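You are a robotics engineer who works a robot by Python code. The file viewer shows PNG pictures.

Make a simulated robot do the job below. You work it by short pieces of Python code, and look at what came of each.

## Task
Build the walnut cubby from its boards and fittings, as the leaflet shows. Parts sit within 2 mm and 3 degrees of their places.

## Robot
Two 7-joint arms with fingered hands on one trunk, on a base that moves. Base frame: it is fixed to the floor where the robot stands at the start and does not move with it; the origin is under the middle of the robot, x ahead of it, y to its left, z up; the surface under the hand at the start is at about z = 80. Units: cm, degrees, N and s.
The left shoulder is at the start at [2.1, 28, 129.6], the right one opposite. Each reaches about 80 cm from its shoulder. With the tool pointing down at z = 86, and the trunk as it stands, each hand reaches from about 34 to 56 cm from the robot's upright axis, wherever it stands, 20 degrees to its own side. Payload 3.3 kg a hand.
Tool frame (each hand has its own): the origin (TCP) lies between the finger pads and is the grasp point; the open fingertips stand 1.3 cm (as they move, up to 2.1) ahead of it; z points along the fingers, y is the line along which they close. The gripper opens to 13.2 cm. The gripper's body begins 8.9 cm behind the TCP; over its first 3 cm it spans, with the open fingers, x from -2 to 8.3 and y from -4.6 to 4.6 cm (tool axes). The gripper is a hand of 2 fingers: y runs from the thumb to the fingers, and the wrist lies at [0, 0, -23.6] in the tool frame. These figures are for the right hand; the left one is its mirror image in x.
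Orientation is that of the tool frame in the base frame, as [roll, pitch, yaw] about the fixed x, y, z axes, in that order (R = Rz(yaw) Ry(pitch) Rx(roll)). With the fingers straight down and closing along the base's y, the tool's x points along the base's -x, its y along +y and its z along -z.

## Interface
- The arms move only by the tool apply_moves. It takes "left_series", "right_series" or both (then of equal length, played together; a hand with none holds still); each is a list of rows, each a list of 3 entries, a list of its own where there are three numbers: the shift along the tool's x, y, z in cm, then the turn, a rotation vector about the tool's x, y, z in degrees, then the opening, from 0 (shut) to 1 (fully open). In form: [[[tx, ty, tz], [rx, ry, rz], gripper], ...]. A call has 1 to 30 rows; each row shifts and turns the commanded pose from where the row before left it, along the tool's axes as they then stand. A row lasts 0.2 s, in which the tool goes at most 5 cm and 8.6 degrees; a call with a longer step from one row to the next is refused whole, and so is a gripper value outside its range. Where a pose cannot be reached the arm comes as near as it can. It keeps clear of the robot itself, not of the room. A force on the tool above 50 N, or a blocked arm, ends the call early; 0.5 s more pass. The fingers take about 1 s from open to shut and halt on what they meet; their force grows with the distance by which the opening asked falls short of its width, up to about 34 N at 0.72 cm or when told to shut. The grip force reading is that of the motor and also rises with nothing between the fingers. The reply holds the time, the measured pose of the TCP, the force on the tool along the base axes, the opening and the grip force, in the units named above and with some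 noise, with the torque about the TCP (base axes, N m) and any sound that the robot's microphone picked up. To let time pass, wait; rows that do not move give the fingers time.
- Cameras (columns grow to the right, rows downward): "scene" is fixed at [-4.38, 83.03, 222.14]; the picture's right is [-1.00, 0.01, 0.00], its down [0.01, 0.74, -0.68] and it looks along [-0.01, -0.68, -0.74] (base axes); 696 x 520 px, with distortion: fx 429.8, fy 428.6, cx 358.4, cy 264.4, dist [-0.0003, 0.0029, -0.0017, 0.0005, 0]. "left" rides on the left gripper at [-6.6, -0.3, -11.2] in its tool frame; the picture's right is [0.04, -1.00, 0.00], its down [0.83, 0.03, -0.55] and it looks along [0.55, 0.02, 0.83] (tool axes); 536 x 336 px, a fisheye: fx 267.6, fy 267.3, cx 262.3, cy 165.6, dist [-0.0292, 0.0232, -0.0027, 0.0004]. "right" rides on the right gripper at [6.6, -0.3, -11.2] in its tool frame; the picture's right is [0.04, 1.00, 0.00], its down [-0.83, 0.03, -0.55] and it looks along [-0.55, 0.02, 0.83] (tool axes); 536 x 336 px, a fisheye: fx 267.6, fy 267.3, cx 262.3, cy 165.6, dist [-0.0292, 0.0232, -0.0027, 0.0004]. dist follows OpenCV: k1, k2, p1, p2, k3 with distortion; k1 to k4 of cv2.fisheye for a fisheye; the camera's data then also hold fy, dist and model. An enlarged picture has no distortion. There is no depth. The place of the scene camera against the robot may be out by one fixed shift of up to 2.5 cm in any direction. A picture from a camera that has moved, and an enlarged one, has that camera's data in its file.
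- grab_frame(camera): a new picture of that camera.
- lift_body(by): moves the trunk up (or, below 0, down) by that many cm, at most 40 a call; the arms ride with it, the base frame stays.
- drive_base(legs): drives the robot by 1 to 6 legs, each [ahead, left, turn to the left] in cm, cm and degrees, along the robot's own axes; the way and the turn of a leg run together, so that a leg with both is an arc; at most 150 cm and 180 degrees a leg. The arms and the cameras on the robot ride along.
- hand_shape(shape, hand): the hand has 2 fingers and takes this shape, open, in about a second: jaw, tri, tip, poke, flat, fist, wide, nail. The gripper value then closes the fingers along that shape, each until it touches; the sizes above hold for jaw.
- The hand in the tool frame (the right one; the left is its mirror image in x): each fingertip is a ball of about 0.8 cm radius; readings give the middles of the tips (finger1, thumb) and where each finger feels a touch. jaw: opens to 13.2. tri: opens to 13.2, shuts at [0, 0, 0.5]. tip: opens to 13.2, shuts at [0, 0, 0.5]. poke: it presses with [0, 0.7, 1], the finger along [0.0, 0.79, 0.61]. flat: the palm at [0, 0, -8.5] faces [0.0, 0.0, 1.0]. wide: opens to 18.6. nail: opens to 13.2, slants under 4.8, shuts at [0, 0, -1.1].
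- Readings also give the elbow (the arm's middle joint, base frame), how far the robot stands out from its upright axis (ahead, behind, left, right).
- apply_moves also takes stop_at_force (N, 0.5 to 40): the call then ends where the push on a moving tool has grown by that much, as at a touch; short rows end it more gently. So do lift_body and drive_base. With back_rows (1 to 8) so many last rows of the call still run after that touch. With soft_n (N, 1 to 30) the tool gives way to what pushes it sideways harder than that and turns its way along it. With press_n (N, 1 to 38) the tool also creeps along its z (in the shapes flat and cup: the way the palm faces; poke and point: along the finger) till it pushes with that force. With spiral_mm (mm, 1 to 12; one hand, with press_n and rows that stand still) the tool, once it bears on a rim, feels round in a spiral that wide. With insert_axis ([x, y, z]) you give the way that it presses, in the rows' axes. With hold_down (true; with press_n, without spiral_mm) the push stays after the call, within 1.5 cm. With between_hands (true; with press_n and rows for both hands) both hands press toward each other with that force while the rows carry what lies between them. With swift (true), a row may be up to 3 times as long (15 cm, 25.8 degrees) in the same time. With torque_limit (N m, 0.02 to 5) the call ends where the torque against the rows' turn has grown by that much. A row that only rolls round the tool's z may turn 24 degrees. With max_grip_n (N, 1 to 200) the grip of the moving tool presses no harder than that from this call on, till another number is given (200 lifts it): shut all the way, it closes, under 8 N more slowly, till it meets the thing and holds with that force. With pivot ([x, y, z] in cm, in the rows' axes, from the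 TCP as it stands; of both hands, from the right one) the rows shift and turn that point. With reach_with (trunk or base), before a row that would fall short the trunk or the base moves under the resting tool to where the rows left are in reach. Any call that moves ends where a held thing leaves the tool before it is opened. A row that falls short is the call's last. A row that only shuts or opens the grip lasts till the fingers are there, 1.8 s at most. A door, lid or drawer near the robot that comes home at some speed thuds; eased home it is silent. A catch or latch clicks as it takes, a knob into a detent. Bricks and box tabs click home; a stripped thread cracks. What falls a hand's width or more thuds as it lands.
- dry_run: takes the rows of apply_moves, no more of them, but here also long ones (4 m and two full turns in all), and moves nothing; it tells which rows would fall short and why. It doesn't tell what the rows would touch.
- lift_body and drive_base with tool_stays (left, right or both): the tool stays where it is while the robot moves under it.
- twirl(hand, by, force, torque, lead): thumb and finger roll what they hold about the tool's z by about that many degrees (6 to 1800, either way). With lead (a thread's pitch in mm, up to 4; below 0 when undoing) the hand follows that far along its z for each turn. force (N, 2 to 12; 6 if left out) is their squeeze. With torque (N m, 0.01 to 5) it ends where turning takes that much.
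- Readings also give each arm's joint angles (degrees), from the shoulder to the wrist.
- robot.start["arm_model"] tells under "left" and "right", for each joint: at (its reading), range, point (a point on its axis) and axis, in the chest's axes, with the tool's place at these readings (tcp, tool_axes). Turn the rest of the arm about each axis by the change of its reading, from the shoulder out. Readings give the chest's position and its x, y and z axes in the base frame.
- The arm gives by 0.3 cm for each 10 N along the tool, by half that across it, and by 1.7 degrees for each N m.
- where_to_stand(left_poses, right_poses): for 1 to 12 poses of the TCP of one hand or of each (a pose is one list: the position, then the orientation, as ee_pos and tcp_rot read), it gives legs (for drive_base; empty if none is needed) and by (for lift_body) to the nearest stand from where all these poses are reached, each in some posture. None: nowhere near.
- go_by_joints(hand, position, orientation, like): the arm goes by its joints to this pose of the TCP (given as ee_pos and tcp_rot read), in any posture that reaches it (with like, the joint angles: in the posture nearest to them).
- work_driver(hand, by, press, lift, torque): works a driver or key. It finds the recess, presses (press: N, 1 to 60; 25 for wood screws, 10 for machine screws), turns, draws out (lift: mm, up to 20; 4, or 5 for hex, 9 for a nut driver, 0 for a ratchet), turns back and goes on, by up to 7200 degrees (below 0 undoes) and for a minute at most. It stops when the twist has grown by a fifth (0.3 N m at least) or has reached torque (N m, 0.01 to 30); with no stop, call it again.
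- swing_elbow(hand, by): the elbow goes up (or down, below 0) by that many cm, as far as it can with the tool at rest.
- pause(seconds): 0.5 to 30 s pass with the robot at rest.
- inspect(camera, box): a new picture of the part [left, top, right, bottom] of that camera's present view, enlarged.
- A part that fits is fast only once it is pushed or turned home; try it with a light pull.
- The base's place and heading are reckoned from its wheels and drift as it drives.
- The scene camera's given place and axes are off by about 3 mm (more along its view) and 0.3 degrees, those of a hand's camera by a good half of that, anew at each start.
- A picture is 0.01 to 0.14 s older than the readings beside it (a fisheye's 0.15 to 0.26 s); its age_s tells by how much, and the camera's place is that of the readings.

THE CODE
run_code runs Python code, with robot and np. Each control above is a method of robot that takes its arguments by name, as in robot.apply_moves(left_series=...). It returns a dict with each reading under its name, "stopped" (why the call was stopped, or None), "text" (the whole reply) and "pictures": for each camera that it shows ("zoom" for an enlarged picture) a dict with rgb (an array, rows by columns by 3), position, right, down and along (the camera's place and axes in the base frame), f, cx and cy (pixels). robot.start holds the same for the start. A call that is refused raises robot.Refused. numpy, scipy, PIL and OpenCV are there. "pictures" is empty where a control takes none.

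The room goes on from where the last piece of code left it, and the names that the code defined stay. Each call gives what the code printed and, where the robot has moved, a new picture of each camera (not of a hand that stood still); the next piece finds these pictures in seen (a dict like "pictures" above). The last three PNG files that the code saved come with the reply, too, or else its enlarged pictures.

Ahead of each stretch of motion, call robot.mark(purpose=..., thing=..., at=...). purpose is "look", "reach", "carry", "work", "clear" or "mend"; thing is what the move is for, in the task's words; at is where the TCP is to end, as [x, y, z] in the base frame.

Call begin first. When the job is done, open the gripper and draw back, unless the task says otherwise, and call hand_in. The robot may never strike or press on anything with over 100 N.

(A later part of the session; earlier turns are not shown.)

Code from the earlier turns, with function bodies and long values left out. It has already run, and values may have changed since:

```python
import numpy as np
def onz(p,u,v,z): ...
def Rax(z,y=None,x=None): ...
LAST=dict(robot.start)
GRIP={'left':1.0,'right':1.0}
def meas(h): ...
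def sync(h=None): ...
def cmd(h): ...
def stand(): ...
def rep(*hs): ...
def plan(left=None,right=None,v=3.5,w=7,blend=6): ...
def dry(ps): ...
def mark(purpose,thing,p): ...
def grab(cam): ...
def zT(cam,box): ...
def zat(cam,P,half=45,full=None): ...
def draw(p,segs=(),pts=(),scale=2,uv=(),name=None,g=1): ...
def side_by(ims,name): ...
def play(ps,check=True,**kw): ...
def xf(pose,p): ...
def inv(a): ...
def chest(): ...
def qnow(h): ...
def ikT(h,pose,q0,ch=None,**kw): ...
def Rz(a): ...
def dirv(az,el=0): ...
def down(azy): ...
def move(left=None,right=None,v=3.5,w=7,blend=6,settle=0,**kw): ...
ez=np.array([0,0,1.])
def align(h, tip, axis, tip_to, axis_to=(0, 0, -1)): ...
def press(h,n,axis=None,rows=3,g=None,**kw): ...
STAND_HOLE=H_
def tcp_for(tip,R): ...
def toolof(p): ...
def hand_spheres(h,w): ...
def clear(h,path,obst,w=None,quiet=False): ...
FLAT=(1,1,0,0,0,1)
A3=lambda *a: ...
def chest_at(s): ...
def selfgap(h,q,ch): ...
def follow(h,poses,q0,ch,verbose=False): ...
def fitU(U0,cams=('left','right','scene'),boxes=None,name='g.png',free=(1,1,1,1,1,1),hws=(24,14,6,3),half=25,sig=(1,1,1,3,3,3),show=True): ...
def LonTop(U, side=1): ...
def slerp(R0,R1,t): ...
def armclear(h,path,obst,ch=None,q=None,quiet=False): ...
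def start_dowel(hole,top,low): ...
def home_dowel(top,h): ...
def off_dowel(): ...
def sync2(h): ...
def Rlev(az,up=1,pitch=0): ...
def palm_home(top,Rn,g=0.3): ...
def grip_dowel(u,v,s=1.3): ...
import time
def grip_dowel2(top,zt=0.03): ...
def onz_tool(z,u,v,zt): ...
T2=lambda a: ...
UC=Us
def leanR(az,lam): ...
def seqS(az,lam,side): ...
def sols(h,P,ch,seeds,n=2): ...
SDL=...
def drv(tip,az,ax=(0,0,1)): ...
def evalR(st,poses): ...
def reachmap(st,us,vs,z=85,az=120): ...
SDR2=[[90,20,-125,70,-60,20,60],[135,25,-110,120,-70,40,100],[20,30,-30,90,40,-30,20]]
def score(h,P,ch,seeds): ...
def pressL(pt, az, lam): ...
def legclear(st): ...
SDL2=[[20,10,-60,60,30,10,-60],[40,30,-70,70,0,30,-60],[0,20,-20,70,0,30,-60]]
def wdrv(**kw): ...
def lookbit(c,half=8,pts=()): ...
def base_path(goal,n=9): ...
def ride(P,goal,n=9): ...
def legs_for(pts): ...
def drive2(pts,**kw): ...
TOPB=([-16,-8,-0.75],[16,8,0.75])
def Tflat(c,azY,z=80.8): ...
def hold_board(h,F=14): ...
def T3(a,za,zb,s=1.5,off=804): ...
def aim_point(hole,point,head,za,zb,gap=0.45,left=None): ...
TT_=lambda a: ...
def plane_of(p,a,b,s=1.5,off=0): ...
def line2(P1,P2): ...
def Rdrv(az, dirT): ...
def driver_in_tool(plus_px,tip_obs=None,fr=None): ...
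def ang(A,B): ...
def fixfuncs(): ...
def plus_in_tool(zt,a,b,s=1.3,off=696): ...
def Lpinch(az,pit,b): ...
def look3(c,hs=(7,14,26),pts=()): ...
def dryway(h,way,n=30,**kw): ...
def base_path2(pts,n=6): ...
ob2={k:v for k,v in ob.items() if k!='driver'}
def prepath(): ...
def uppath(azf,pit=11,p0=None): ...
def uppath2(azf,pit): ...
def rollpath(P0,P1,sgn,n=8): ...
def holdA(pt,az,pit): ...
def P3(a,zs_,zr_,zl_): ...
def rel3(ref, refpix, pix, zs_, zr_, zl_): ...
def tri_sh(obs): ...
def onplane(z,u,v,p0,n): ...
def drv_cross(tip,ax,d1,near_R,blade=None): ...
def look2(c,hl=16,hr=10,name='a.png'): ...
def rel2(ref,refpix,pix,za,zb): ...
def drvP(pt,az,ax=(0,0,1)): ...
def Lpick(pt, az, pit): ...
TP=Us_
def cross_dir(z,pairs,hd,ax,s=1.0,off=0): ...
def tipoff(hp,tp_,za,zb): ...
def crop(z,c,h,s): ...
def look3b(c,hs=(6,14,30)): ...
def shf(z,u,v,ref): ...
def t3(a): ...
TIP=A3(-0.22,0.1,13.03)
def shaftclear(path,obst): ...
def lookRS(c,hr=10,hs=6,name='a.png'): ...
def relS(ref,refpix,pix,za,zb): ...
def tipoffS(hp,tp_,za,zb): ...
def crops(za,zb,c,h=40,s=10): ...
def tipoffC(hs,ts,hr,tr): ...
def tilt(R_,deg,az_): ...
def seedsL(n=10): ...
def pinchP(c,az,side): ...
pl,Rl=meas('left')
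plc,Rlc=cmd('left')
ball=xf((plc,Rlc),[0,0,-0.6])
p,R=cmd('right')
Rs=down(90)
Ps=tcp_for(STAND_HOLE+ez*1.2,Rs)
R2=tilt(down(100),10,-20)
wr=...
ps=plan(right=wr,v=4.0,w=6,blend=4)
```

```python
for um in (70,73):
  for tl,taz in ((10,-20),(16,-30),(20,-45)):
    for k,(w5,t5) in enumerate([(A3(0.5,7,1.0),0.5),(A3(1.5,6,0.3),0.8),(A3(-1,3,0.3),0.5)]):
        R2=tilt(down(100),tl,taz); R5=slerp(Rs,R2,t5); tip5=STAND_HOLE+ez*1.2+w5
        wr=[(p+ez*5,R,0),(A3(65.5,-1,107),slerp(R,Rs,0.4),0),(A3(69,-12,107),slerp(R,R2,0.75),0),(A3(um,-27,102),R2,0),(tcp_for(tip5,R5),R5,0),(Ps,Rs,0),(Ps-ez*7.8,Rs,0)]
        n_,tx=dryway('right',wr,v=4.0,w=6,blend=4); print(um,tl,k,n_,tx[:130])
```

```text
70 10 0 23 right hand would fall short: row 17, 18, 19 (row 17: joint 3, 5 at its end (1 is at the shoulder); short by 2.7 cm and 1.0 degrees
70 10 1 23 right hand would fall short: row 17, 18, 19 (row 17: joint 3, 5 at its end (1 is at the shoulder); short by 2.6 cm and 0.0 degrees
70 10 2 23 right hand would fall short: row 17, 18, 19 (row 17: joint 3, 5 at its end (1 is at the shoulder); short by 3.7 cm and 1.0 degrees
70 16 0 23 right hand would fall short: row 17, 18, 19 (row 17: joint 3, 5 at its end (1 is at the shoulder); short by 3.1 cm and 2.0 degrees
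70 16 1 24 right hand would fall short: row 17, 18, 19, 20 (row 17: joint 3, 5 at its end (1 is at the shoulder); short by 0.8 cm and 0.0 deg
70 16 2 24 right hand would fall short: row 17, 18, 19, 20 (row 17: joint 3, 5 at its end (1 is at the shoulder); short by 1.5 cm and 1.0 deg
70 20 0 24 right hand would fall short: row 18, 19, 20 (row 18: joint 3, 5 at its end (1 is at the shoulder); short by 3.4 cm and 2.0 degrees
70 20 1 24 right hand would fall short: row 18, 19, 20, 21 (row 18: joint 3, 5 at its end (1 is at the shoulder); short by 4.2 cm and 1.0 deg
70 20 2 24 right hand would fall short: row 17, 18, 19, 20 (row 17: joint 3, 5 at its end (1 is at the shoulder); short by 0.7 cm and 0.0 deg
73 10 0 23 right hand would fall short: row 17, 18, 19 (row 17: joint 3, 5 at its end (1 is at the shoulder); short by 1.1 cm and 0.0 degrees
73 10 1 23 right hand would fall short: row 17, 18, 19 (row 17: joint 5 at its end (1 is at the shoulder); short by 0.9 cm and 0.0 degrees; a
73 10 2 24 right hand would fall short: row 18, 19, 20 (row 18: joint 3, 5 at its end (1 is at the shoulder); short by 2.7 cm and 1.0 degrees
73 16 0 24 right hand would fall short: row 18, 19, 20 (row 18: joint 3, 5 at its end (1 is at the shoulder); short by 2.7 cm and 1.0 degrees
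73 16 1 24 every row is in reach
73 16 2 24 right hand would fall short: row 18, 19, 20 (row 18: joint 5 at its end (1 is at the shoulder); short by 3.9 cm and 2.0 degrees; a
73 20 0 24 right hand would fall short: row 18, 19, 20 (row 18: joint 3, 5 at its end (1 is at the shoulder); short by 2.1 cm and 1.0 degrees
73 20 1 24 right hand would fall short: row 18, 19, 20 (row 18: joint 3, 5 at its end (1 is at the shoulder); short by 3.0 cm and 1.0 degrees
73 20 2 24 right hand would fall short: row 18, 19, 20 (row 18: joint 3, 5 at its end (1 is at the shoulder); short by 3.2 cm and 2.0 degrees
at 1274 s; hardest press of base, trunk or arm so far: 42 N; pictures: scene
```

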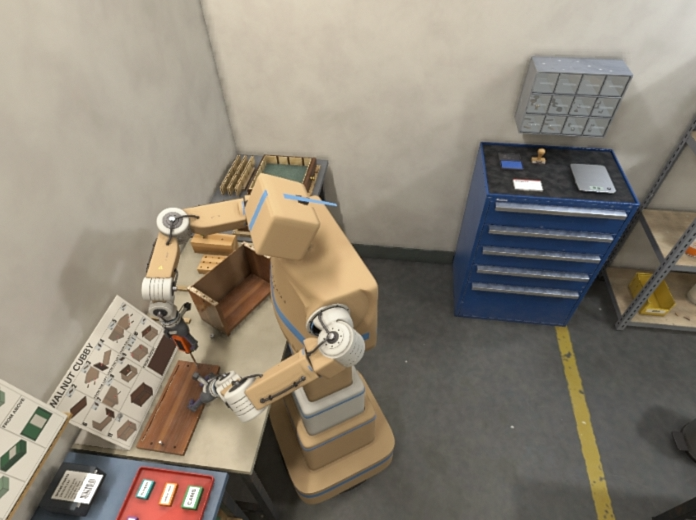

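```python
p,R=cmd('right'); plc,Rlc=cmd('left'); ball=xf((plc,Rlc),[0,0,-0.9]); R1=holdA((0,0),-10,58)[1]
wl=[(plc,Rlc,GRIP['left'])]*2
for s_ in np.linspace(0,1,13)[1:]:
    e_=s_*s_*(3-2*s_)*0.6+s_*0.4; R_=slerp(Rlc,R1,e_); wl.append((ball+A3(-14*e_,0,0)-R_@A3(0,0,-0.9),R_,GRIP['left']))
wr=[(p+ez*1.2,R,0),(p+ez*4,R,0)]+[(p+ez*4+A3(6,2,4)*s_,slerp(R,down(125),s_),0) for s_ in np.linspace(0,1,13)[1:]]
mark('carry','top',wl[-1][0])
r=play({'left':wl,'right':wr}); rep()
TP0=(TP[0]+A3(-14,0,0),TP[1])
TP,_=fitU(TP0,('scene',),boxes=(TOPB,),free=FLAT,hws=(40,24,14,6,3),name='g0.png'); print(TP[0],np.degrees(np.arctan2(TP[1][1,1],TP[1][0,1])))
```

```text
>> hardest press of base, trunk or arm so far: 42 N
L p [37.22 22.27 81.85] z [0.526, -0.096, -0.845] y [0.175, 0.985, -0.003] | lag [0.11 0.15 0.63] [-0.2 -0.3 -0.1] | F [ 2.9  0.6 14.4] M [ 0.07  0.02 -0.11] open 5.03 grip 0.0 q [  70    6 -132   98  -17  -46 -151]
R p [ 60.36  14.03 103.82] z [-0.008, -0.003, -1.0] y [-0.555, 0.832, 0.002] | lag [ 0.07 -0.21 -1.13] [-0.2  0.5 -1.3] | F [-0.5  0.6 -3.3] M [-0.01 -0.    0.01] open 3.68 grip 34.1 q [ 105    6 -118   62  -73   26   55]
t 1278.4 stand [ 10.66   3.09  32.02 132.18] stopped None
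fit: d [-0.1  -0.52  0.    0.    0.   -8.09] inliers 89/91
[41.48 25.82 80.8 ] -9.88897143399507
at 1278 s; hardest press of base, trunk or arm so far: 42 N; pictures: scene, right, left, g0.png
```

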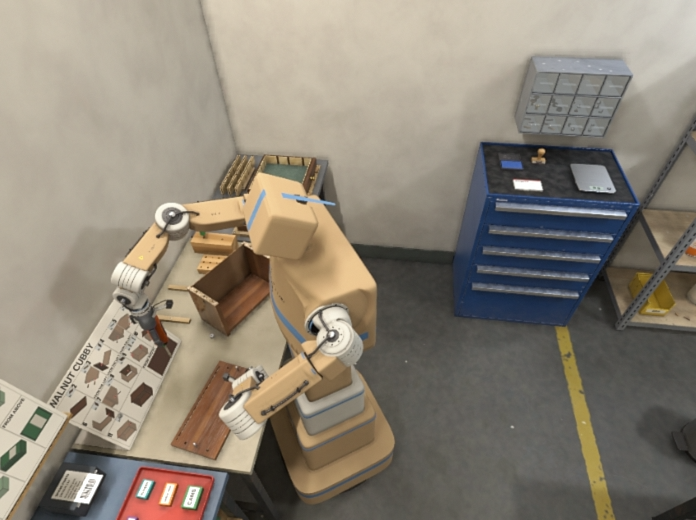

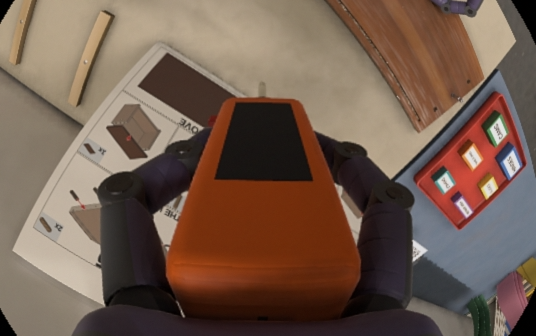

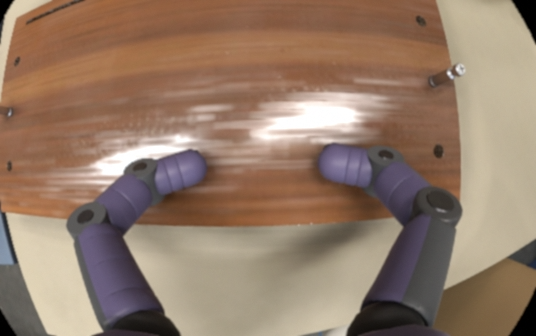

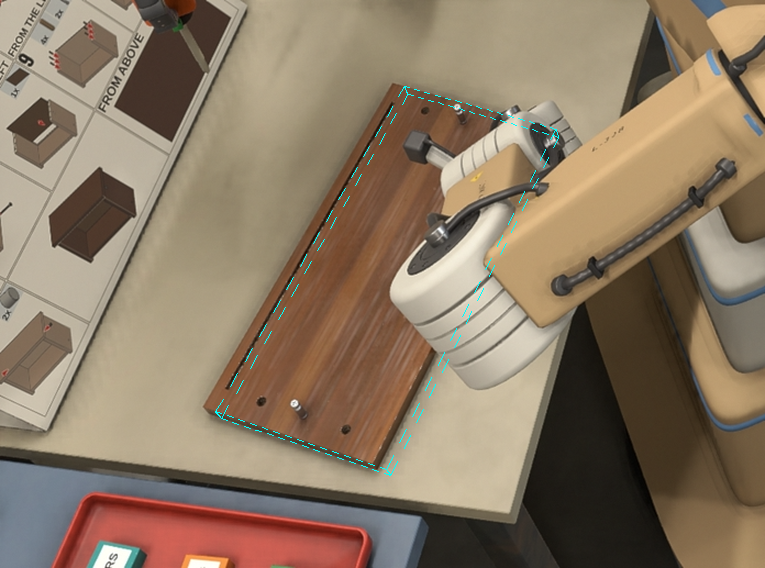

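```python
TP,_=fitU((TP[0]+TP[1][:,1]*0.9,TP[1]),('scene',),boxes=(TOPB,),free=FLAT,hws=(10,6,3),name='g0.png'); print(TP[0],np.degrees(np.arctan2(TP[1][1,1],TP[1][0,1])))
ob2['top']=(TP,TOPB); ob2['bolts']=(TP,([-14.6,-0.9,0],[14.6,-0.1,3.5]))
S7=(10.5,2.5,20,132); PP=(-8,3,20,123)
print([legclear(np.array(st)) for st in base_path2([S7[:3]])])
PIN=pinchP((23.7,26.0,80.8),0,-1)
print('pinch',sols('left',PIN,chest_at(PP),seedsL(),2))
# the same pose in the robot's frame, seen from S7 (trunk 9 cm higher)
def ride(P,s0,s1): dR=Rz(s1[2]-s0[2]); return (A3(s1[0],s1[1],s1[3])+dR@(P[0]-A3(s0[0],s0[1],s0[3])),dR@P[1])
HOV=ride((PIN[0]+A3(-2,0,7),PIN[1]),PP,S7); print(HOV)
L0=ride((meas('left')[0]+ez*6,meas('left')[1]),stand(),S7); print(L0[0])
way=[(L0[0]*(1-s_)+HOV[0]*s_+A3(4,4,2)*np.sin(np.pi*s_),slerp(L0[1],HOV[1],s_)) for s_ in np.linspace(0,1,9)]
print(follow('left',way,qnow('left'),chest_at(S7),True))
```

```text
fit: d [-0.56  0.1   0.    0.    0.    0.02] inliers 96/102
[41.8  25.76 80.8 ] -9.873663190472914
[np.float64(6.9), np.float64(6.6), np.float64(6.4), np.float64(6.3), np.float64(6.3)]
pinch [([5, 19, -80, 76, 61, 10, -148], 23, 10), ([-22, -11, 2, 83, -28, 23, 157], 12, 3)]
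(array([40.2, 25.5, 96.8]), array([[ 0.,  0.,  1.],
       [-1.,  0.,  0.],
       [ 0., -1.,  0.]]))
[40.48 15.73 87.67]
    [40.5 15.7 87.7] [  68   14 -112  108  -38  -50 -150] e0.0 m22 gap5.0
    [42.  18.5 89.6] [  77   21 -128  113   -8  -46 -153] e0.0 m18 gap6.2
    [43.2 21.  91.4] [  76   28 -135  114   16  -41 -160] e0.0 m11 gap7.1
    [44.1 23.1 92.9] [  72   33 -138  113   33  -35 -163] e0.0 m8 gap8.1
    [44.3 24.6 94.2] [  64   37 -134  111   46  -29 -164] e0.0 m7 gap8.6
    [44.  25.5 95.2] [  57   36 -136  108   62  -26 -162] e0.0 m10 gap8.5
    [43.1 25.9 95.9] [  45   35 -128  105   71  -21 -161] e0.0 m10 gap8.2
    [41.8 25.8 96.4] [  28   34 -112  103   73  -12 -161] e0.0 m10 gap8.0
    [40.2 25.5 96.8] [  11   29  -95  100   72   -3 -159] e0.0 m11 gap8.1
(array([0. , 7.8, 5. ]), array([  11.39,   28.91,  -94.67,  100.14,   72.05,   -2.73, -158.95]))
at 1278 s; hardest press of base, trunk or arm so far: 42 N; pictures: g0.png
```

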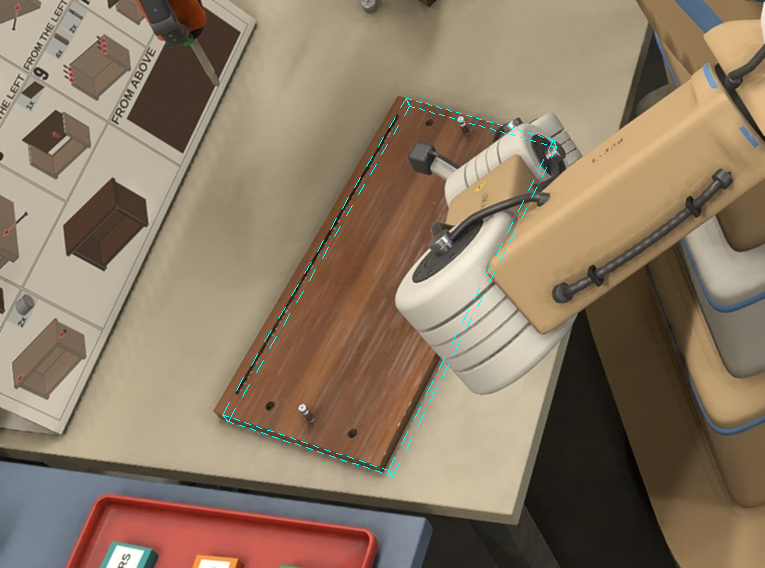

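```python
zt_=_[0]
def top_from(fb,nb):
    X=(nb-fb)/np.linalg.norm(nb-fb); Y=np.cross(ez,X); c=(fb+nb)/2+Y*0.5; c[2]=80.8; print('bolt span %.2f'%np.linalg.norm(nb-fb)); return (c,np.c_[X,Y,ez])
TP=top_from(onz(zt_,304/1.1,409/1.1,84.27),onz(zt_,461/1.1,119/1.1,84.27)); print(TP[0],np.degrees(np.arctan2(TP[1][1,1],TP[1][0,1])))
ob2['top']=(TP,TOPB); ob2['bolts']=(TP,([-14.6,-0.9,0],[14.6,-0.1,3.5]))
sync('left'); pl,Rl=cmd('left'); mark('clear','top',pl+A3(3,5,7))
r=move(left=[(pl+ez*3,Rl,0.38),(pl+A3(4,5,8),slerp(Rl,holdA((0,0),-8,48)[1],1),0.38)],v=3,blend=2); rep('left')
mark('carry','driver',A3(61.5,3,103.8))
r=drive2([S7[:3]]); rep()
```

```text
bolt span 28.47
[42.63 25.58 80.8 ] -9.512553596432703
>> hardest press of base, trunk or arm so far: 42 N
L p [41.14 27.   89.23] z [0.663, -0.09, -0.743] y [0.142, 0.99, 0.006] | lag [-0.08 -0.27 -0.62] [ 0.4 -0.1 -0.1] | F [-0.6  1.2 -0.1] M [-0.    0.04 -0.01] open 5.08 grip 0.0 q [  80   15 -133  108   -6  -48 -158]
t 1280.8 stand [ 10.66   3.09  32.02 132.17] stopped None
>> hardest press of base, trunk or arm so far: 42 N
L p [45.43 19.46 89.23] z [0.628, -0.227, -0.744] y [0.346, 0.938, 0.006] | lag [0. 0. 0.] [0. 0. 0.] | F [0.3 0.2 0.1] M [-0.01 -0.01 -0.01] open 5.08 grip 0.0 q [  80   15 -133  108   -6  -48 -158]
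R p [ 61.35   2.68 103.92] z [-0.008, -0.003, -1.0] y [-0.37, 0.929, -0.0] | lag [0. 0. 0.] [0. 0. 0.] | F [ 0.3 -0.2 -3.1] M [-0.    0.02 -0.02] open 3.68 grip 33.5 q [ 105    6 -118   62  -73   25   55]
t 1282.1 stand [ 10.01   2.47  19.92 132.14] stopped None
at 1282 s; hardest press of base, trunk or arm so far: 42 N; pictures: scene, right, left
```

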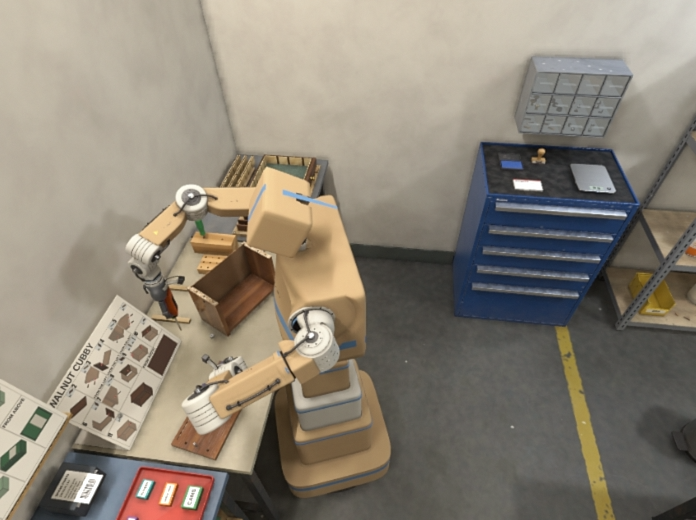

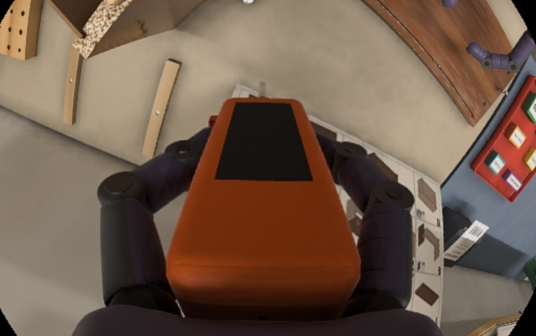

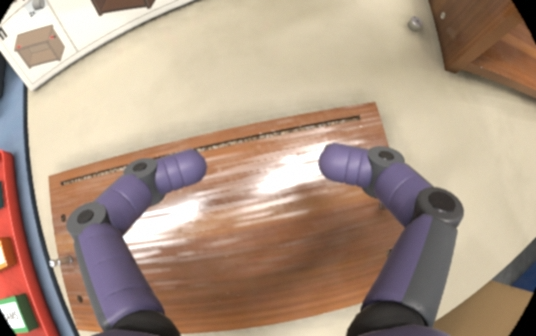

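```python
p,R=cmd('right'); Rs=down(90); Ps=tcp_for(STAND_HOLE+ez*1.2+A3(-0.4,0,0),Rs)
wr=[(A3(67.5,-6,107),slerp(R,Rs,0.4),0),(A3(67.5,-16,106.5),slerp(R,Rs,0.7),0),(A3(66.5,-34,103.5),Rs,0),(Ps+A3(0,3,0.6),Rs,0),(Ps,Rs,0)]
L0=cmd('left'); HOV=ride((PIN[0]+A3(-2,0,7),PIN[1]),PP,stand())
wl=[(L0[0]*(1-s_)+HOV[0]*s_+A3(3,3,2)*np.sin(np.pi*s_),slerp(L0[1],HOV[1],s_),0.38) for s_ in np.linspace(0,1,7)[1:]]
ps=plan(right=wr,left=wl,v=4.0,w=7,blend=4); dry(ps); clear('right',ps['right'],ob2); clear('left',ps['left'],ob2); shaftclear([(x[0]-x[1][:,2]*3.6,x[1]) for x in ps['right']],ob2)
print(dryway('right',wr+[(Ps-ez*7.8,Rs,0)],v=4,w=7,blend=4))
```

```text
dry(18): every row is in reach
left fingertips at the last pose, as now bent (base frame): [[42.1, 20.0, 93.7], [42.0, 20.0, 100.3]]
right fingertips at the last pose, as now bent (base frame): [[59.6, -54.6, 100.7], [59.0, -59.7, 100.8]]
right {}
left {'bolts': (5.3, 0, [-0.0, -3.3, 0.5])}
shaft {'stand': (1.1, 17), 'holder': (6.2, 14), 'B': (5.4, 4), 'panel': (6.9, 4)}
(18, 'every row is in reach')
at 1282 s; hardest press of base, trunk or arm so far: 42 N; pictures: scene
```

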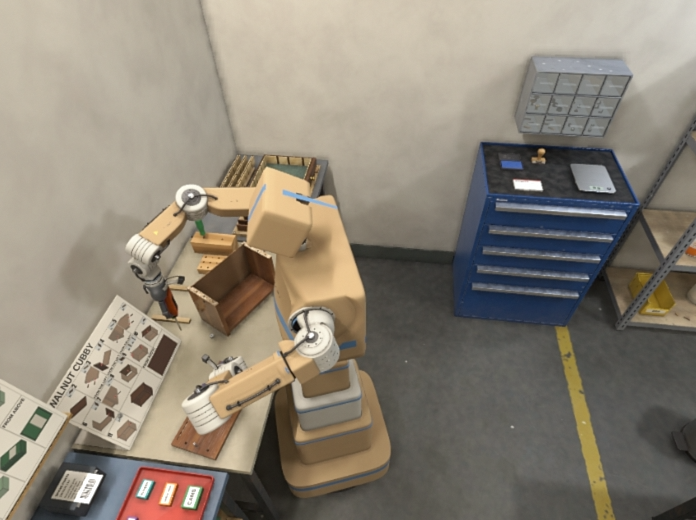

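```python
mark('carry','driver',Ps)
for h in ps: ps[h]+=[ps[h][-1]]
r=play(ps); rep()
za=zat('scene',[STAND_HOLE+ez*0.5],6); zb=zT('right',[232,50,296,114]); side_by([draw(za,scale=1.5),draw(zb,scale=1.5)],'a.png')
```

```text
>> hardest press of base, trunk or arm so far: 42 N
L p [39.69 25.39 96.92] z [1.0, -0.003, -0.002] y [-0.002, 0.005, -1.0] | lag [-0.05 -0.04 -0.02] [ 0.3  0.1 -0.1] | F [-0.5  0.1  0.5] M [0.02 0.   0.02] open 5.08 grip 0.0 q [  13   30  -98  103   75   -3 -160]
R p [ 64.65 -49.46 101.23] z [-0.003, 0.004, -1.0] y [0.007, 1.0, 0.003] | lag [-0.1  -0.11 -0.02] [ 0.2  0.2 -0.4] | F [ 0.6  0.2 -2.6] M [-0.03 -0.    0.  ] open 3.68 grip 34.2 q [ 107   59 -140   38  -74   33    0]
t 1287.0 stand [ 10.01   2.48  20.02 131.48] stopped None
at 1287 s; hardest press of base, trunk or arm so far: 42 N; pictures: scene, right, left, a.png
```

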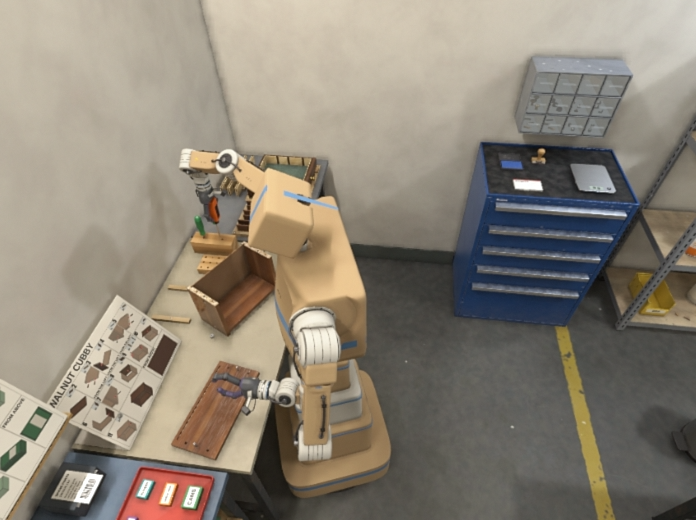

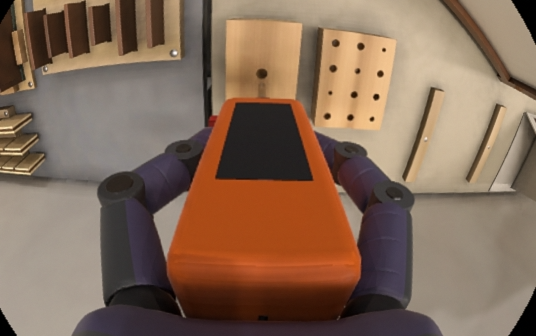

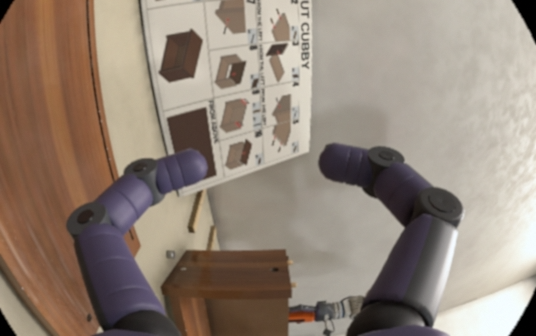

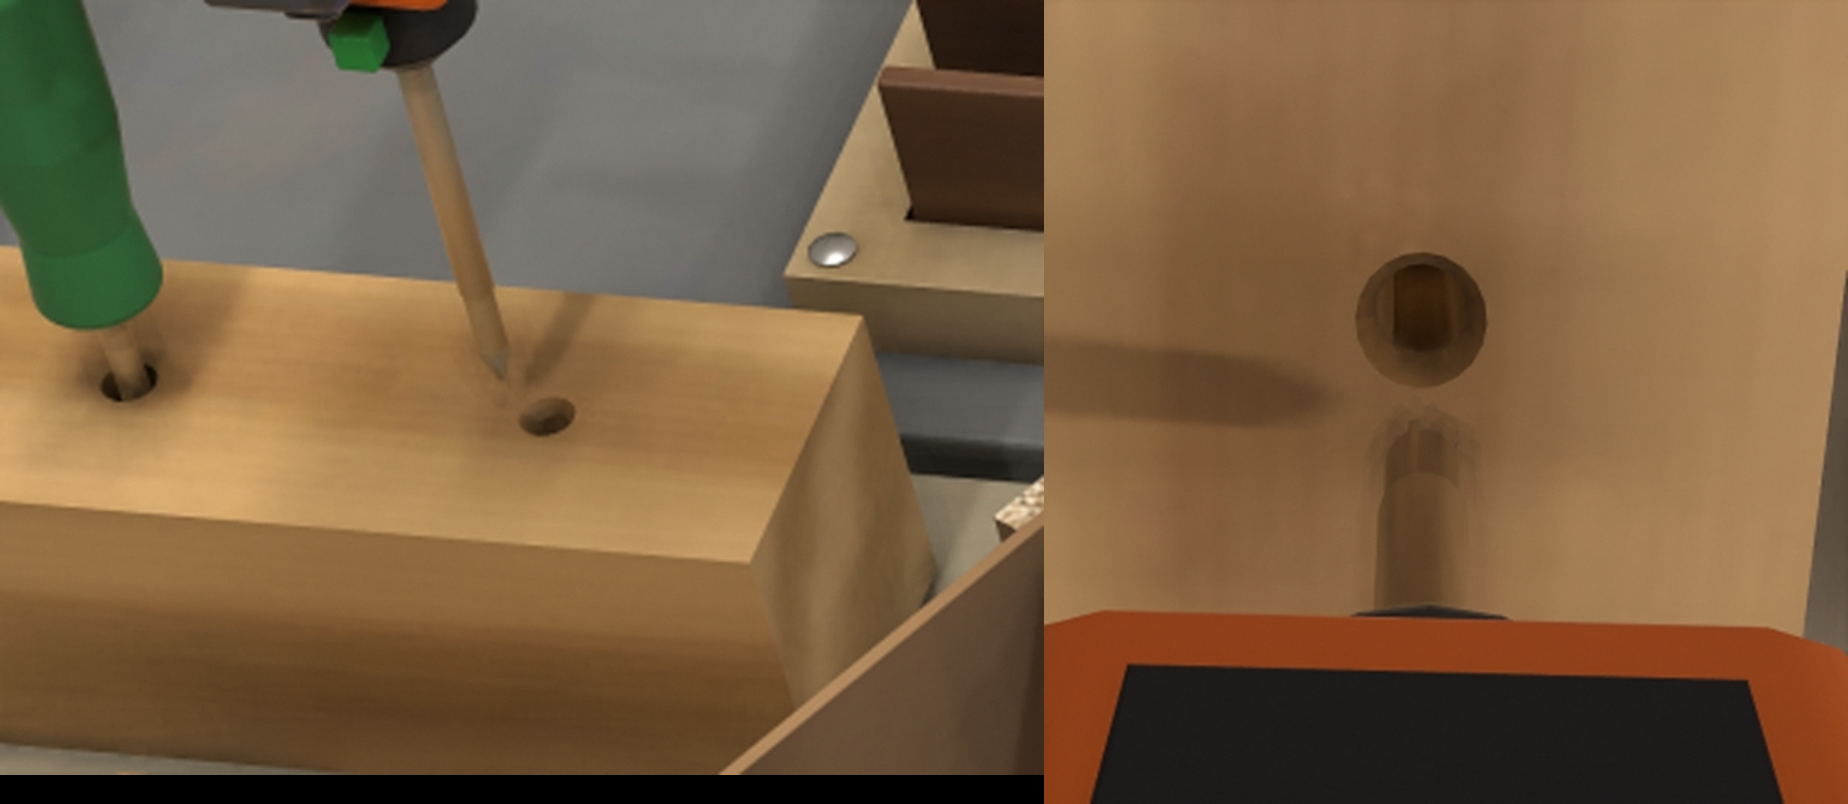

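```python
hole=onz(zb,(1422-1044)/1.5,320/1.5,87.02); tp,e=relS(hole,((547,416),(1422,320)),((501,377),(1419,428)),za,zb); print(hole,tp-hole,e,xf(inv(toolof(zb)),tp))
p,R=cmd('right'); t=meas('right'); axd=R@(TIP-A3(0,0,0.4)); axd/=np.linalg.norm(axd); tipc=xf((p,R),TIP)
d=hole-tp; P1=align('right',tipc,axd,tipc+d+ez*0.4); P2=(P1[0]-ez*7.6,P1[1]); print(P1[0],P2[0])
mark('carry','driver',P2[0])
r=move(right=[(*P1,0),(P1[0]-ez*1.6,P1[1],0)],v=0.5,blend=0.2,stop_at_force=5); rep('right')
if not r['stopped']:
    r=move(right=[(P2[0]+ez*1.0,P2[1],0)],v=1.3,stop_at_force=6); rep('right')
za=zat('scene',[STAND_HOLE+ez*1.5],8); draw(za,scale=1.3,name='a.png')
```

```text
[ 64.32 -49.52  87.02] [ 0.65 -0.    0.98] [0.03, 0.03] [-0.4   0.02 13.22]
[ 64.33 -49.24 100.68] [ 64.33 -49.24  93.08]
>> hardest press of base, trunk or arm so far: 42 N
R p [ 64.26 -49.32  99.06] z [-0.017, -0.007, -1.0] y [0.003, 1.0, -0.007] | lag [-0.07 -0.08 -0.02] [ 0.1  0.  -0.2] | F [-0.5 -1.1 -2.7] M [-0.07  0.   -0.02] open 3.68 grip 34.3 q [ 103   59 -138   39  -71   32    2]
t 1288.6 stand [ 10.01   2.48  20.02 131.48] stopped None
>> hardest press of base, trunk or arm so far: 42 N
R p [ 64.29 -49.24  93.91] z [-0.019, -0.007, -1.0] y [0.003, 1.0, -0.007] | lag [-0.04  0.   -0.17] [ 0.1  0.1 -0.2] | F [-0.4 -0.8 -2.7] M [-0.04  0.04 -0.01] open 3.68 grip 33.8 q [  91   58 -135   36  -62   34    6]
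t 1291.3 stand [ 10.01   2.48  20.02 131.48] stopped None
at 1291 s; hardest press of base, trunk or arm so far: 42 N; pictures: scene, right, a.png
```

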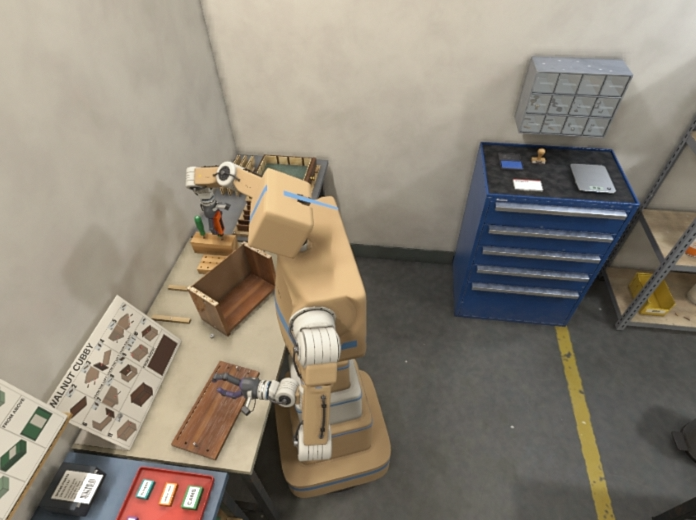

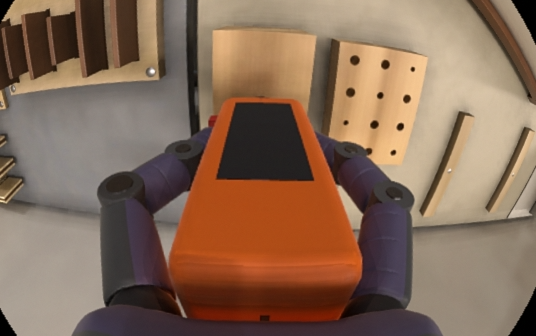

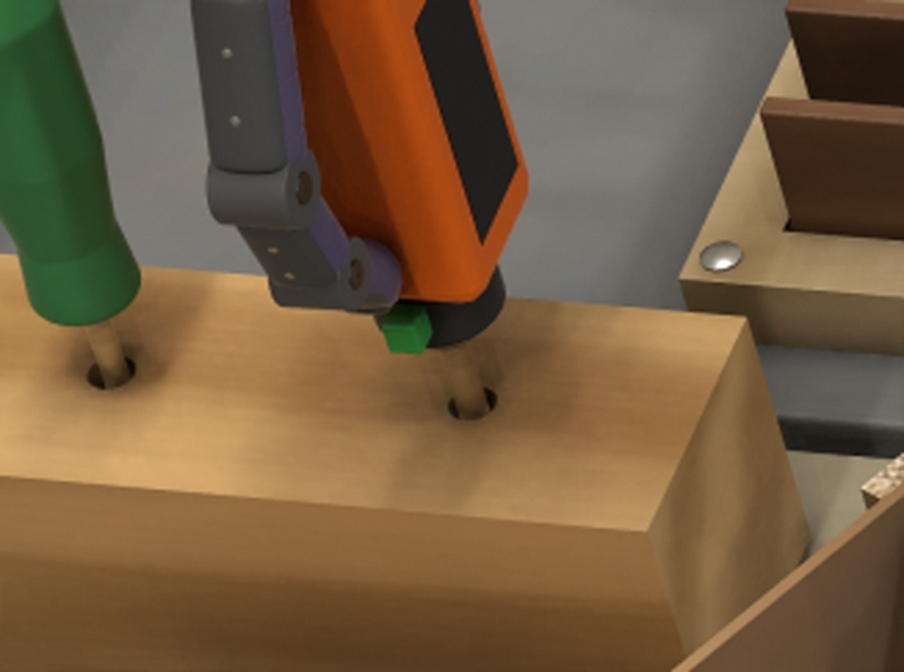

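```python
p,R=cmd('right')
r=move(right=[(p-ez*1.2,R,0)],v=0.2,stop_at_force=3); rep('right')
p,R=cmd('right'); STOW=(p.copy(),R.copy()); mark('clear','driver',p+A3(-7,0,1))
r=play({'right':[(p+ez*0.1,R,0.44)]*2},check=False); rep('right')
za=zat('scene',[STAND_HOLE+ez*7],16); draw(za,scale=1.3,name='a.png')
```

```text
>> hardest press of base, trunk or arm so far: 42 N
>> stopped in row 5 (right hand): the force on the tool changed by as much as was asked; the commanded pose now lies on the row's line, as far along as the tool got
R p [ 64.28 -49.35  93.69] z [-0.017, -0.005, -1.0] y [0.003, 1.0, -0.005] | lag [0. 0. 0.] [0. 0. 0.] | F [ 0.6 -1.2 -2.5] M [ 0.01  0.01 -0.03] open 3.68 grip 34.4 q [  89   57 -131   33  -65   33    3]
t 1292.8 stand [ 10.01   2.48  20.02 131.34] stopped stopped in row 5 (right hand): the force on the tool changed by as much as was asked; the commanded pose now lies on the row's line, as far along as the tool got
>> hardest press of base, trunk or arm so far: 42 N
R p [ 64.24 -49.35  93.95] z [-0.017, -0.005, -1.0] y [0.005, 1.0, -0.005] | lag [-0.04 -0.    0.16] [-0.  -0.  -0.1] | F [0.6 0.4 0. ] M [ 0.01 -0.02  0.  ] open 5.9 grip 0.2 q [  89   57 -131   33  -65   33    3]
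t 1294.7 stand [ 10.01   2.48  20.02 131.34] stopped None
at 1295 s; hardest press of base, trunk or arm so far: 42 N; pictures: scene, right, a.png
```

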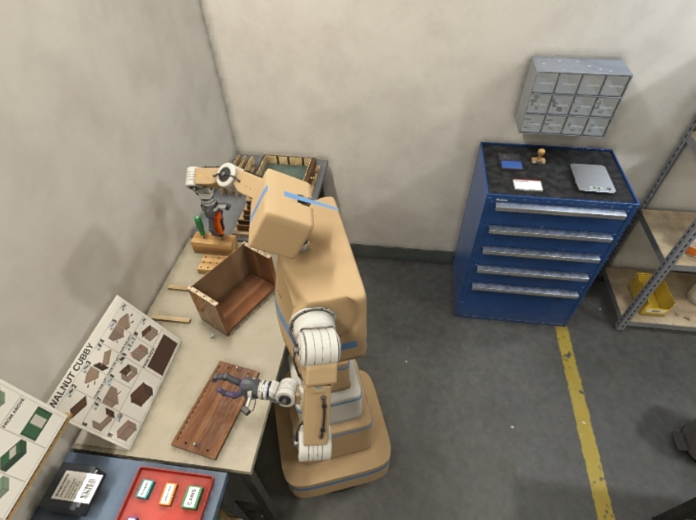

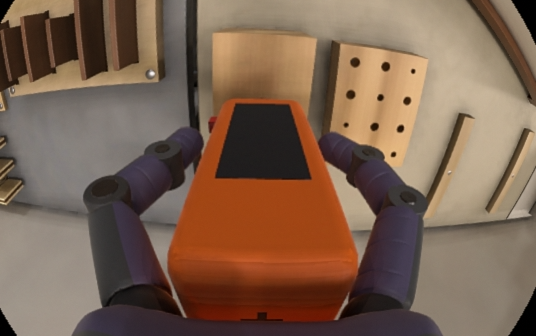

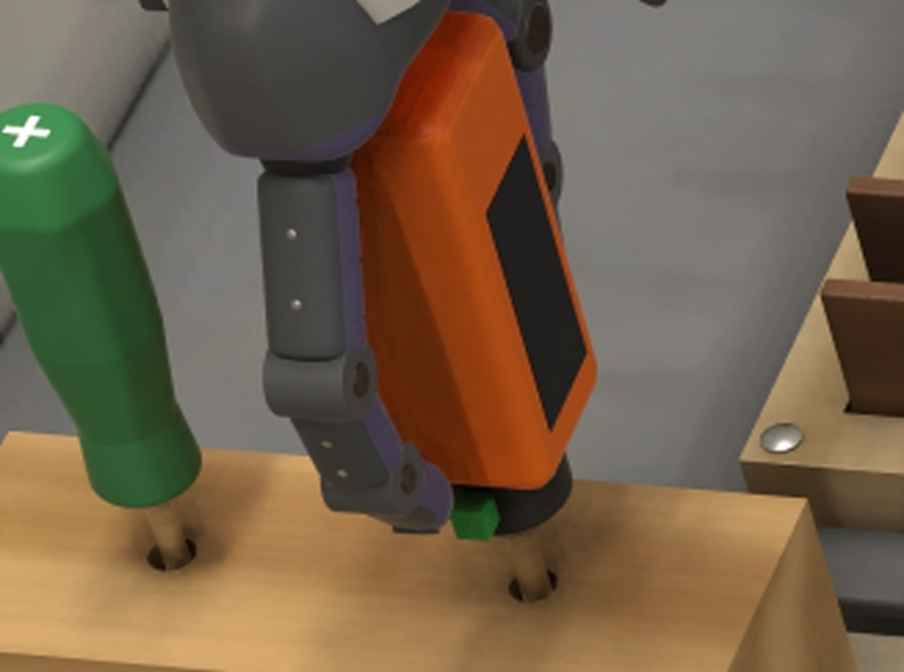

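```python
def pressR(pt,az,pit,cam=1):
    z=Rz(az)@A3(np.cos(np.radians(pit)),0,-np.sin(np.radians(pit))); R_=Rax(z,y=dirv(az+90))
    if R_[2,0]*cam<0: R_=R_@Rz(180)
    return (A3(pt[0],pt[1],81.55+0.8)-R_[:,2]*0.5,R_)
def handgap(PL,wl_,PR,wr_):
    A=hand_spheres('left',wl_); B=hand_spheres('right',wr_); XA=A[:,:3]@PL[1].T+PL[0]; XB=B[:,:3]@PR[1].T+PR[0]
    return round(float((np.linalg.norm(XA[:,None]-XB[None],axis=2)-A[:,3][:,None]-B[:,3][None]).min()),1)
seedsR=[[90,20,-125,70,-60,20,j7] for j7 in(-140,-50,40,130)]+[[40,10,-70,70,0,-20,j7] for j7 in(-140,-50,40,130)]
for st in [(-7,4,20,120),(-6,4,28,120)]:
    ch=chest_at(st); print(st,'L',sols('left',PIN,ch,seedsL(),1))
    for az,pit0,pit1 in ((55,30,45),(65,25,45),(65,25,30),(75,22,35)):
        P0=pressR((48.2,26),az,pit0); P1=pressR((30,26.5),az+10,pit1)
        print('  ',az,pit0,pit1,sols('right',P0,ch,seedsR,1),sols('right',P1,ch,seedsR,1),handgap(PIN,3.5,P1,0.5),clear('right',[(*P0,0.04)],ob2,quiet=True)['bolts'][0],clear('right',[(*P0,0.04)],ob2,quiet=True)['B'][0])
```

```text
(-7, 4, 20, 120) L [([6, 23, -86, 87, 66, 4, -154], 18, 9)]
   55 30 45 [([46, 7, -64, 61, -8, -24, 139], 30, 10)] [([84, -1, -120, 92, -23, -38, -148], 22, 12)] 0.5 -0.6 12.6
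   65 25 45 [([48, 9, -67, 55, -11, -6, 138], 32, 12)] [([37, 5, -55, 88, -43, -47, 144], 28, 7)] 0.8 -0.7 8.5
   65 25 30 [([48, 9, -67, 55, -11, -6, 138], 32, 12)] [([42, 17, -79, 92, -8, -30, 141], 31, 8)] 0.7 -0.7 8.5
   75 22 35 [([54, 8, -77, 41, -11, 15, 141], 31, 12)] [([38, 13, -60, 86, -34, -26, 134], 36, 9)] 1.3 -0.1 4.5
(-6, 4, 28, 120) L [([12, 21, -92, 84, 62, 3, -151], 21, 9)]
   55 30 45 [([35, 15, -53, 77, -6, -33, 132], 38, 11)] [([82, 7, -119, 101, -27, -47, -143], 28, 10)] 0.5 -0.6 12.6
   65 25 45 [([34, 18, -49, 73, -13, -17, 128], 41, 13)] [([31, 12, -50, 99, -42, -54, 146], 26, 6)] 0.8 -0.7 8.5
   65 25 30 [([34, 18, -49, 73, -13, -17, 128], 41, 13)] [([42, 25, -86, 102, 3, -37, 143], 29, 8)] 0.7 -0.7 8.5
   75 22 35 [([39, 19, -51, 63, -20, 0, 127], 42, 15)] [([33, 22, -59, 98, -29, -32, 138], 34, 9)] 1.3 -0.1 4.5
at 1295 s; hardest press of base, trunk or arm so far: 42 N; pictures: none, as the robot has not moved
```

```python
PP=(-6,4,26,120); ch=chest_at(PP)
for az,pit0,pit1 in ((65,28,45),(70,28,45),(70,28,35),(75,26,40)):
    c0=xf(TP,[-0.8,6.8,0]); P0=pressR(c0,az,pit0); P1=pressR((31.0,c0[1]),az+6,pit1); PINx=pinchP((23.7,c0[1]+0.2,80.8),-3.5,-1)
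    s0_=sols('right',P0,ch,seedsR,3); print(az,pit0,pit1,c0,s0_,handgap(PINx,3.5,P1,0.5),clear('right',[(*P0,0.04)],ob2,quiet=True)['B'][0],armclear('right',[(*P0,0)],ob2,ch=ch,q=s0_[0][0],quiet=True)['B'])
    print('     cam below',sols('right',pressR(c0,az,pit0,-1),ch,seedsR,2))
```

```text
65 28 45 [49.47 25.24 80.8 ] [([41, 17, -54, 68, -17, -16, 133], 39, 14), ([78, 14, -135, 68, 18, -17, -165], 7, 18)] 1.7 7.2 (5.8, 0)
     cam below [([59, 22, -92, 69, -1, -13, -18], 45, 17), ([56, 22, -87, 69, -3, -13, -22], 45, 17)]
70 28 45 [49.47 25.24 80.8 ] [([43, 18, -55, 64, -21, -9, 133], 39, 15), ([79, 13, -142, 64, 23, -10, -162], 5, 17), ([78, 15, -136, 64, 20, -9, -167], 5, 18)] 2.0 5.4 (3.9, 0)
     cam below [([60, 22, -93, 65, -3, -5, -19], 45, 18), ([57, 22, -87, 65, -5, -5, -23], 45, 17)]
70 28 35 [49.47 25.24 80.8 ] [([43, 18, -55, 64, -21, -9, 133], 39, 15), ([79, 13, -142, 64, 23, -10, -162], 5, 17), ([78, 15, -136, 64, 20, -9, -167], 5, 18)] 1.9 5.4 (3.9, 0)
     cam below [([60, 22, -93, 65, -3, -5, -19], 45, 18), ([57, 22, -87, 65, -5, -5, -23], 45, 17)]
75 26 40 [49.47 25.24 80.8 ] [([46, 18, -58, 58, -23, 0, 132], 40, 15), ([77, 13, -143, 57, 28, -2, -163], 4, 17)] 2.2 3.5 (2.1, 0)
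     cam below [([58, 22, -88, 60, -5, 4, -26], 45, 17)]
at 1295 s; hardest press of base, trunk or arm so far: 42 N; pictures: none, as the robot has not moved
```

```python
p,R=cmd('right'); RP=pressR((0,0),58,45)[1]
ob2['driver']=((A3(64.2,-49.4,95),np.eye(3)),([-2.4,-1.9,-6],[2.4,1.9,7.7]))
for w3,w4 in ((A3(56,-42,107),A3(55,-20,111)),(A3(57,-40,107),A3(58,-20,110))):
    wr=[(p+A3(-1,0,1.2),R,0.44),(p+A3(-7.5,0,2.0),R,0.44),(w3,slerp(R,RP,0.25),0.3),(w4,slerp(R,RP,0.65),0.1),(A3(54,5,107),RP,0.04)]
    ps=plan(right=wr,v=4.0,w=7.5,blend=3); dry(ps); clear('right',ps['right'],ob2); armclear('right',ps['right'],ob2)
s0=stand(); PP=(-6,4,26,120.5)
for h,P in(('right',wr[-1][:2]),('left',meas('left'))):
    path=[(*ride(P,s0,(*st,s0[3])),0.1 if h=='right' else 0.38) for st in base_path2([PP[:3]])]; path.append((*ride(P,s0,PP),path[-1][2])); print(path[-1][0]); clear(h,path,ob2)
```

```text
dry(21): right hand would fall short: row 6, 7, 8 (row 6: joint 3, 5 at its end (1 is at the shoulder); short by 2.7 cm and 6.0 degrees; another posture of the arm reaches the last pose; with reach_with the robot looks for a place from which the rows are in reach)
right fingertips at the last pose, as now bent (base frame): [[57.9, -3.9, 106.6], [52.0, 0.7, 106.7]]
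right {'driver': (0.4, 0, [0.0, 0.8, -10.7])}
right arm {'driver': (6.2, 0)}
dry(22): right hand would fall short: row 7, 19, 20, 21, 22 (row 7: joint 3, 5 at its end (1 is at the shoulder); short by 3.2 cm and 7.0 degrees; another posture of the arm reaches the last pose; with reach_with the robot looks for a place from which the rows are in reach)
right fingertips at the last pose, as now bent (base frame): [[58.0, -3.9, 106.7], [52.1, 0.7, 106.7]]
right {'driver': (0.4, 0, [0.0, 0.8, -10.7])}
right arm {'driver': (6.1, 0)}
[37.49 11.09 96.16]
right {}
[21.14 29.88 86.08]
left {'table': (3.8, 5, [-0.0, 3.3, 0.5])}
at 1295 s; hardest press of base, trunk or arm so far: 42 N; pictures: scene
```

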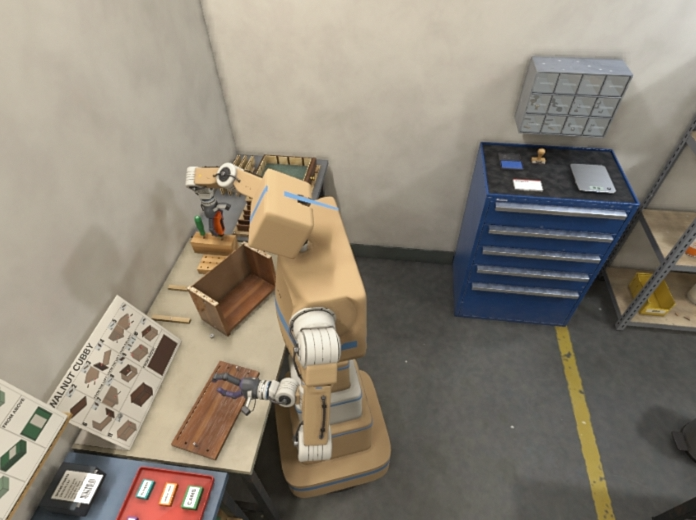

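```python
import time
print(ob2.keys()); 
for k,v_ in ob2.items(): print(k,v_)
rep()
```

```text
dict_keys(['manual', 'stand', 'holder', 'table', 'bot', 'B', 'A', 'panel', 'top', 'leaflet', 'bolts', 'driver'])
manual ((array([0., 0., 0.]), array([[1., 0., 0.],
       [0., 1., 0.],
       [0., 0., 1.]])), ([72.4, -50.8, 87], [75.4, -47.8, 100.1]))
stand ((array([0., 0., 0.]), array([[1., 0., 0.],
       [0., 1., 0.],
       [0., 0., 1.]])), ([60.5, -52.3, 80], [77.5, -45.85, 87.05]))
holder ((array([0., 0., 0.]), array([[1., 0., 0.],
       [0., 1., 0.],
       [0., 0., 1.]])), ([59.5, -43, 80], [72, -33.7, 83.1]))
table ((array([0., 0., 0.]), array([[1., 0., 0.],
       [0., 1., 0.],
       [0., 0., 1.]])), ([25.4, -55, 70], [85, 44.6, 80.05]))
bot ((array([ 48.51, -19.49,  82.05]), array([[-0.46,  0.89,  0.  ],
       [-0.89, -0.46,  0.  ],
       [ 0.  ,  0.  ,  1.  ]])), ([-13.4, -7.5, -0.75], [13.4, 7.5, 0.75]))
B ((array([ 48.51, -19.49,  82.05]), array([[-0.46,  0.89,  0.  ],
       [-0.89, -0.46,  0.  ],
       [ 0.  ,  0.  ,  1.  ]])), ([-14.9, -7.5, -2], [-13.4, 7.5, 18]))
A ((array([ 48.51, -19.49,  82.05]), array([[-0.46,  0.89,  0.  ],
       [-0.89, -0.46,  0.  ],
       [ 0.  ,  0.  ,  1.  ]])), ([13.4, -7.5, -2], [14.9, 7.5, 18]))
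panel ((array([ 48.51, -19.49,  82.05]), array([[-0.46,  0.89,  0.  ],
       [-0.89, -0.46,  0.  ],
       [ 0.  ,  0.  ,  1.  ]])), ([-13.9, 6.17, 0.15], [13.9, 6.47, 18.4]))
top ((array([42.63, 25.58, 80.8 ]), array([[-0.17,  0.99,  0.  ],
       [-0.99, -0.17,  0.  ],
       [ 0.  ,  0.  ,  1.  ]])), ([-16, -8, -0.75], [16, 8, 0.75]))
leaflet ((array([66.  , 22.  , 80.05]), array([[ 0.84,  0.  ,  0.54],
       [ 0.  ,  1.  ,  0.  ],
       [-0.54,  0.  ,  0.84]])), ([0, -21, 0], [0.5, 21, 32]))
bolts ((array([42.63, 25.58, 80.8 ]), array([[-0.17,  0.99,  0.  ],
       [-0.99, -0.17,  0.  ],
       [ 0.  ,  0.  ,  1.  ]])), ([-14.6, -0.9, 0], [14.6, -0.1, 3.5]))
driver ((array([ 64.2, -49.4,  95. ]), array([[1., 0., 0.],
       [0., 1., 0.],
       [0., 0., 1.]])), ([-2.4, -1.9, -6], [2.4, 1.9, 7.7]))
L p [39.7  25.39 96.92] z [1.0, -0.003, -0.002] y [-0.002, 0.005, -1.0] | lag [-0.04 -0.04 -0.02] [ 0.3  0.1 -0.1] | F [-0.1  0.4 -0.5] M [ 0.01 -0.03  0.01] open 5.08 grip 0.1 q [  13   30  -98  103   75   -4 -160]
R p [ 64.24 -49.35  93.95] z [-0.017, -0.005, -1.0] y [0.005, 1.0, -0.005] | lag [-0.04 -0.    0.16] [-0.  -0.  -0.1] | F [0.6 0.4 0. ] M [ 0.01 -0.02  0.  ] open 5.9 grip 0.2 q [  89   57 -131   33  -65   33    3]
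t 1294.7 stand [ 10.01   2.48  20.02 131.34] stopped None
at 1295 s; hardest press of base, trunk or arm so far: 42 N; pictures: none, as the robot has not moved
```

```python
p_=grab('scene'); draw(p_,scale=2,name='a.png')
```

```text
at 1295 s; hardest press of base, trunk or arm so far: 42 N; pictures: a.png
```

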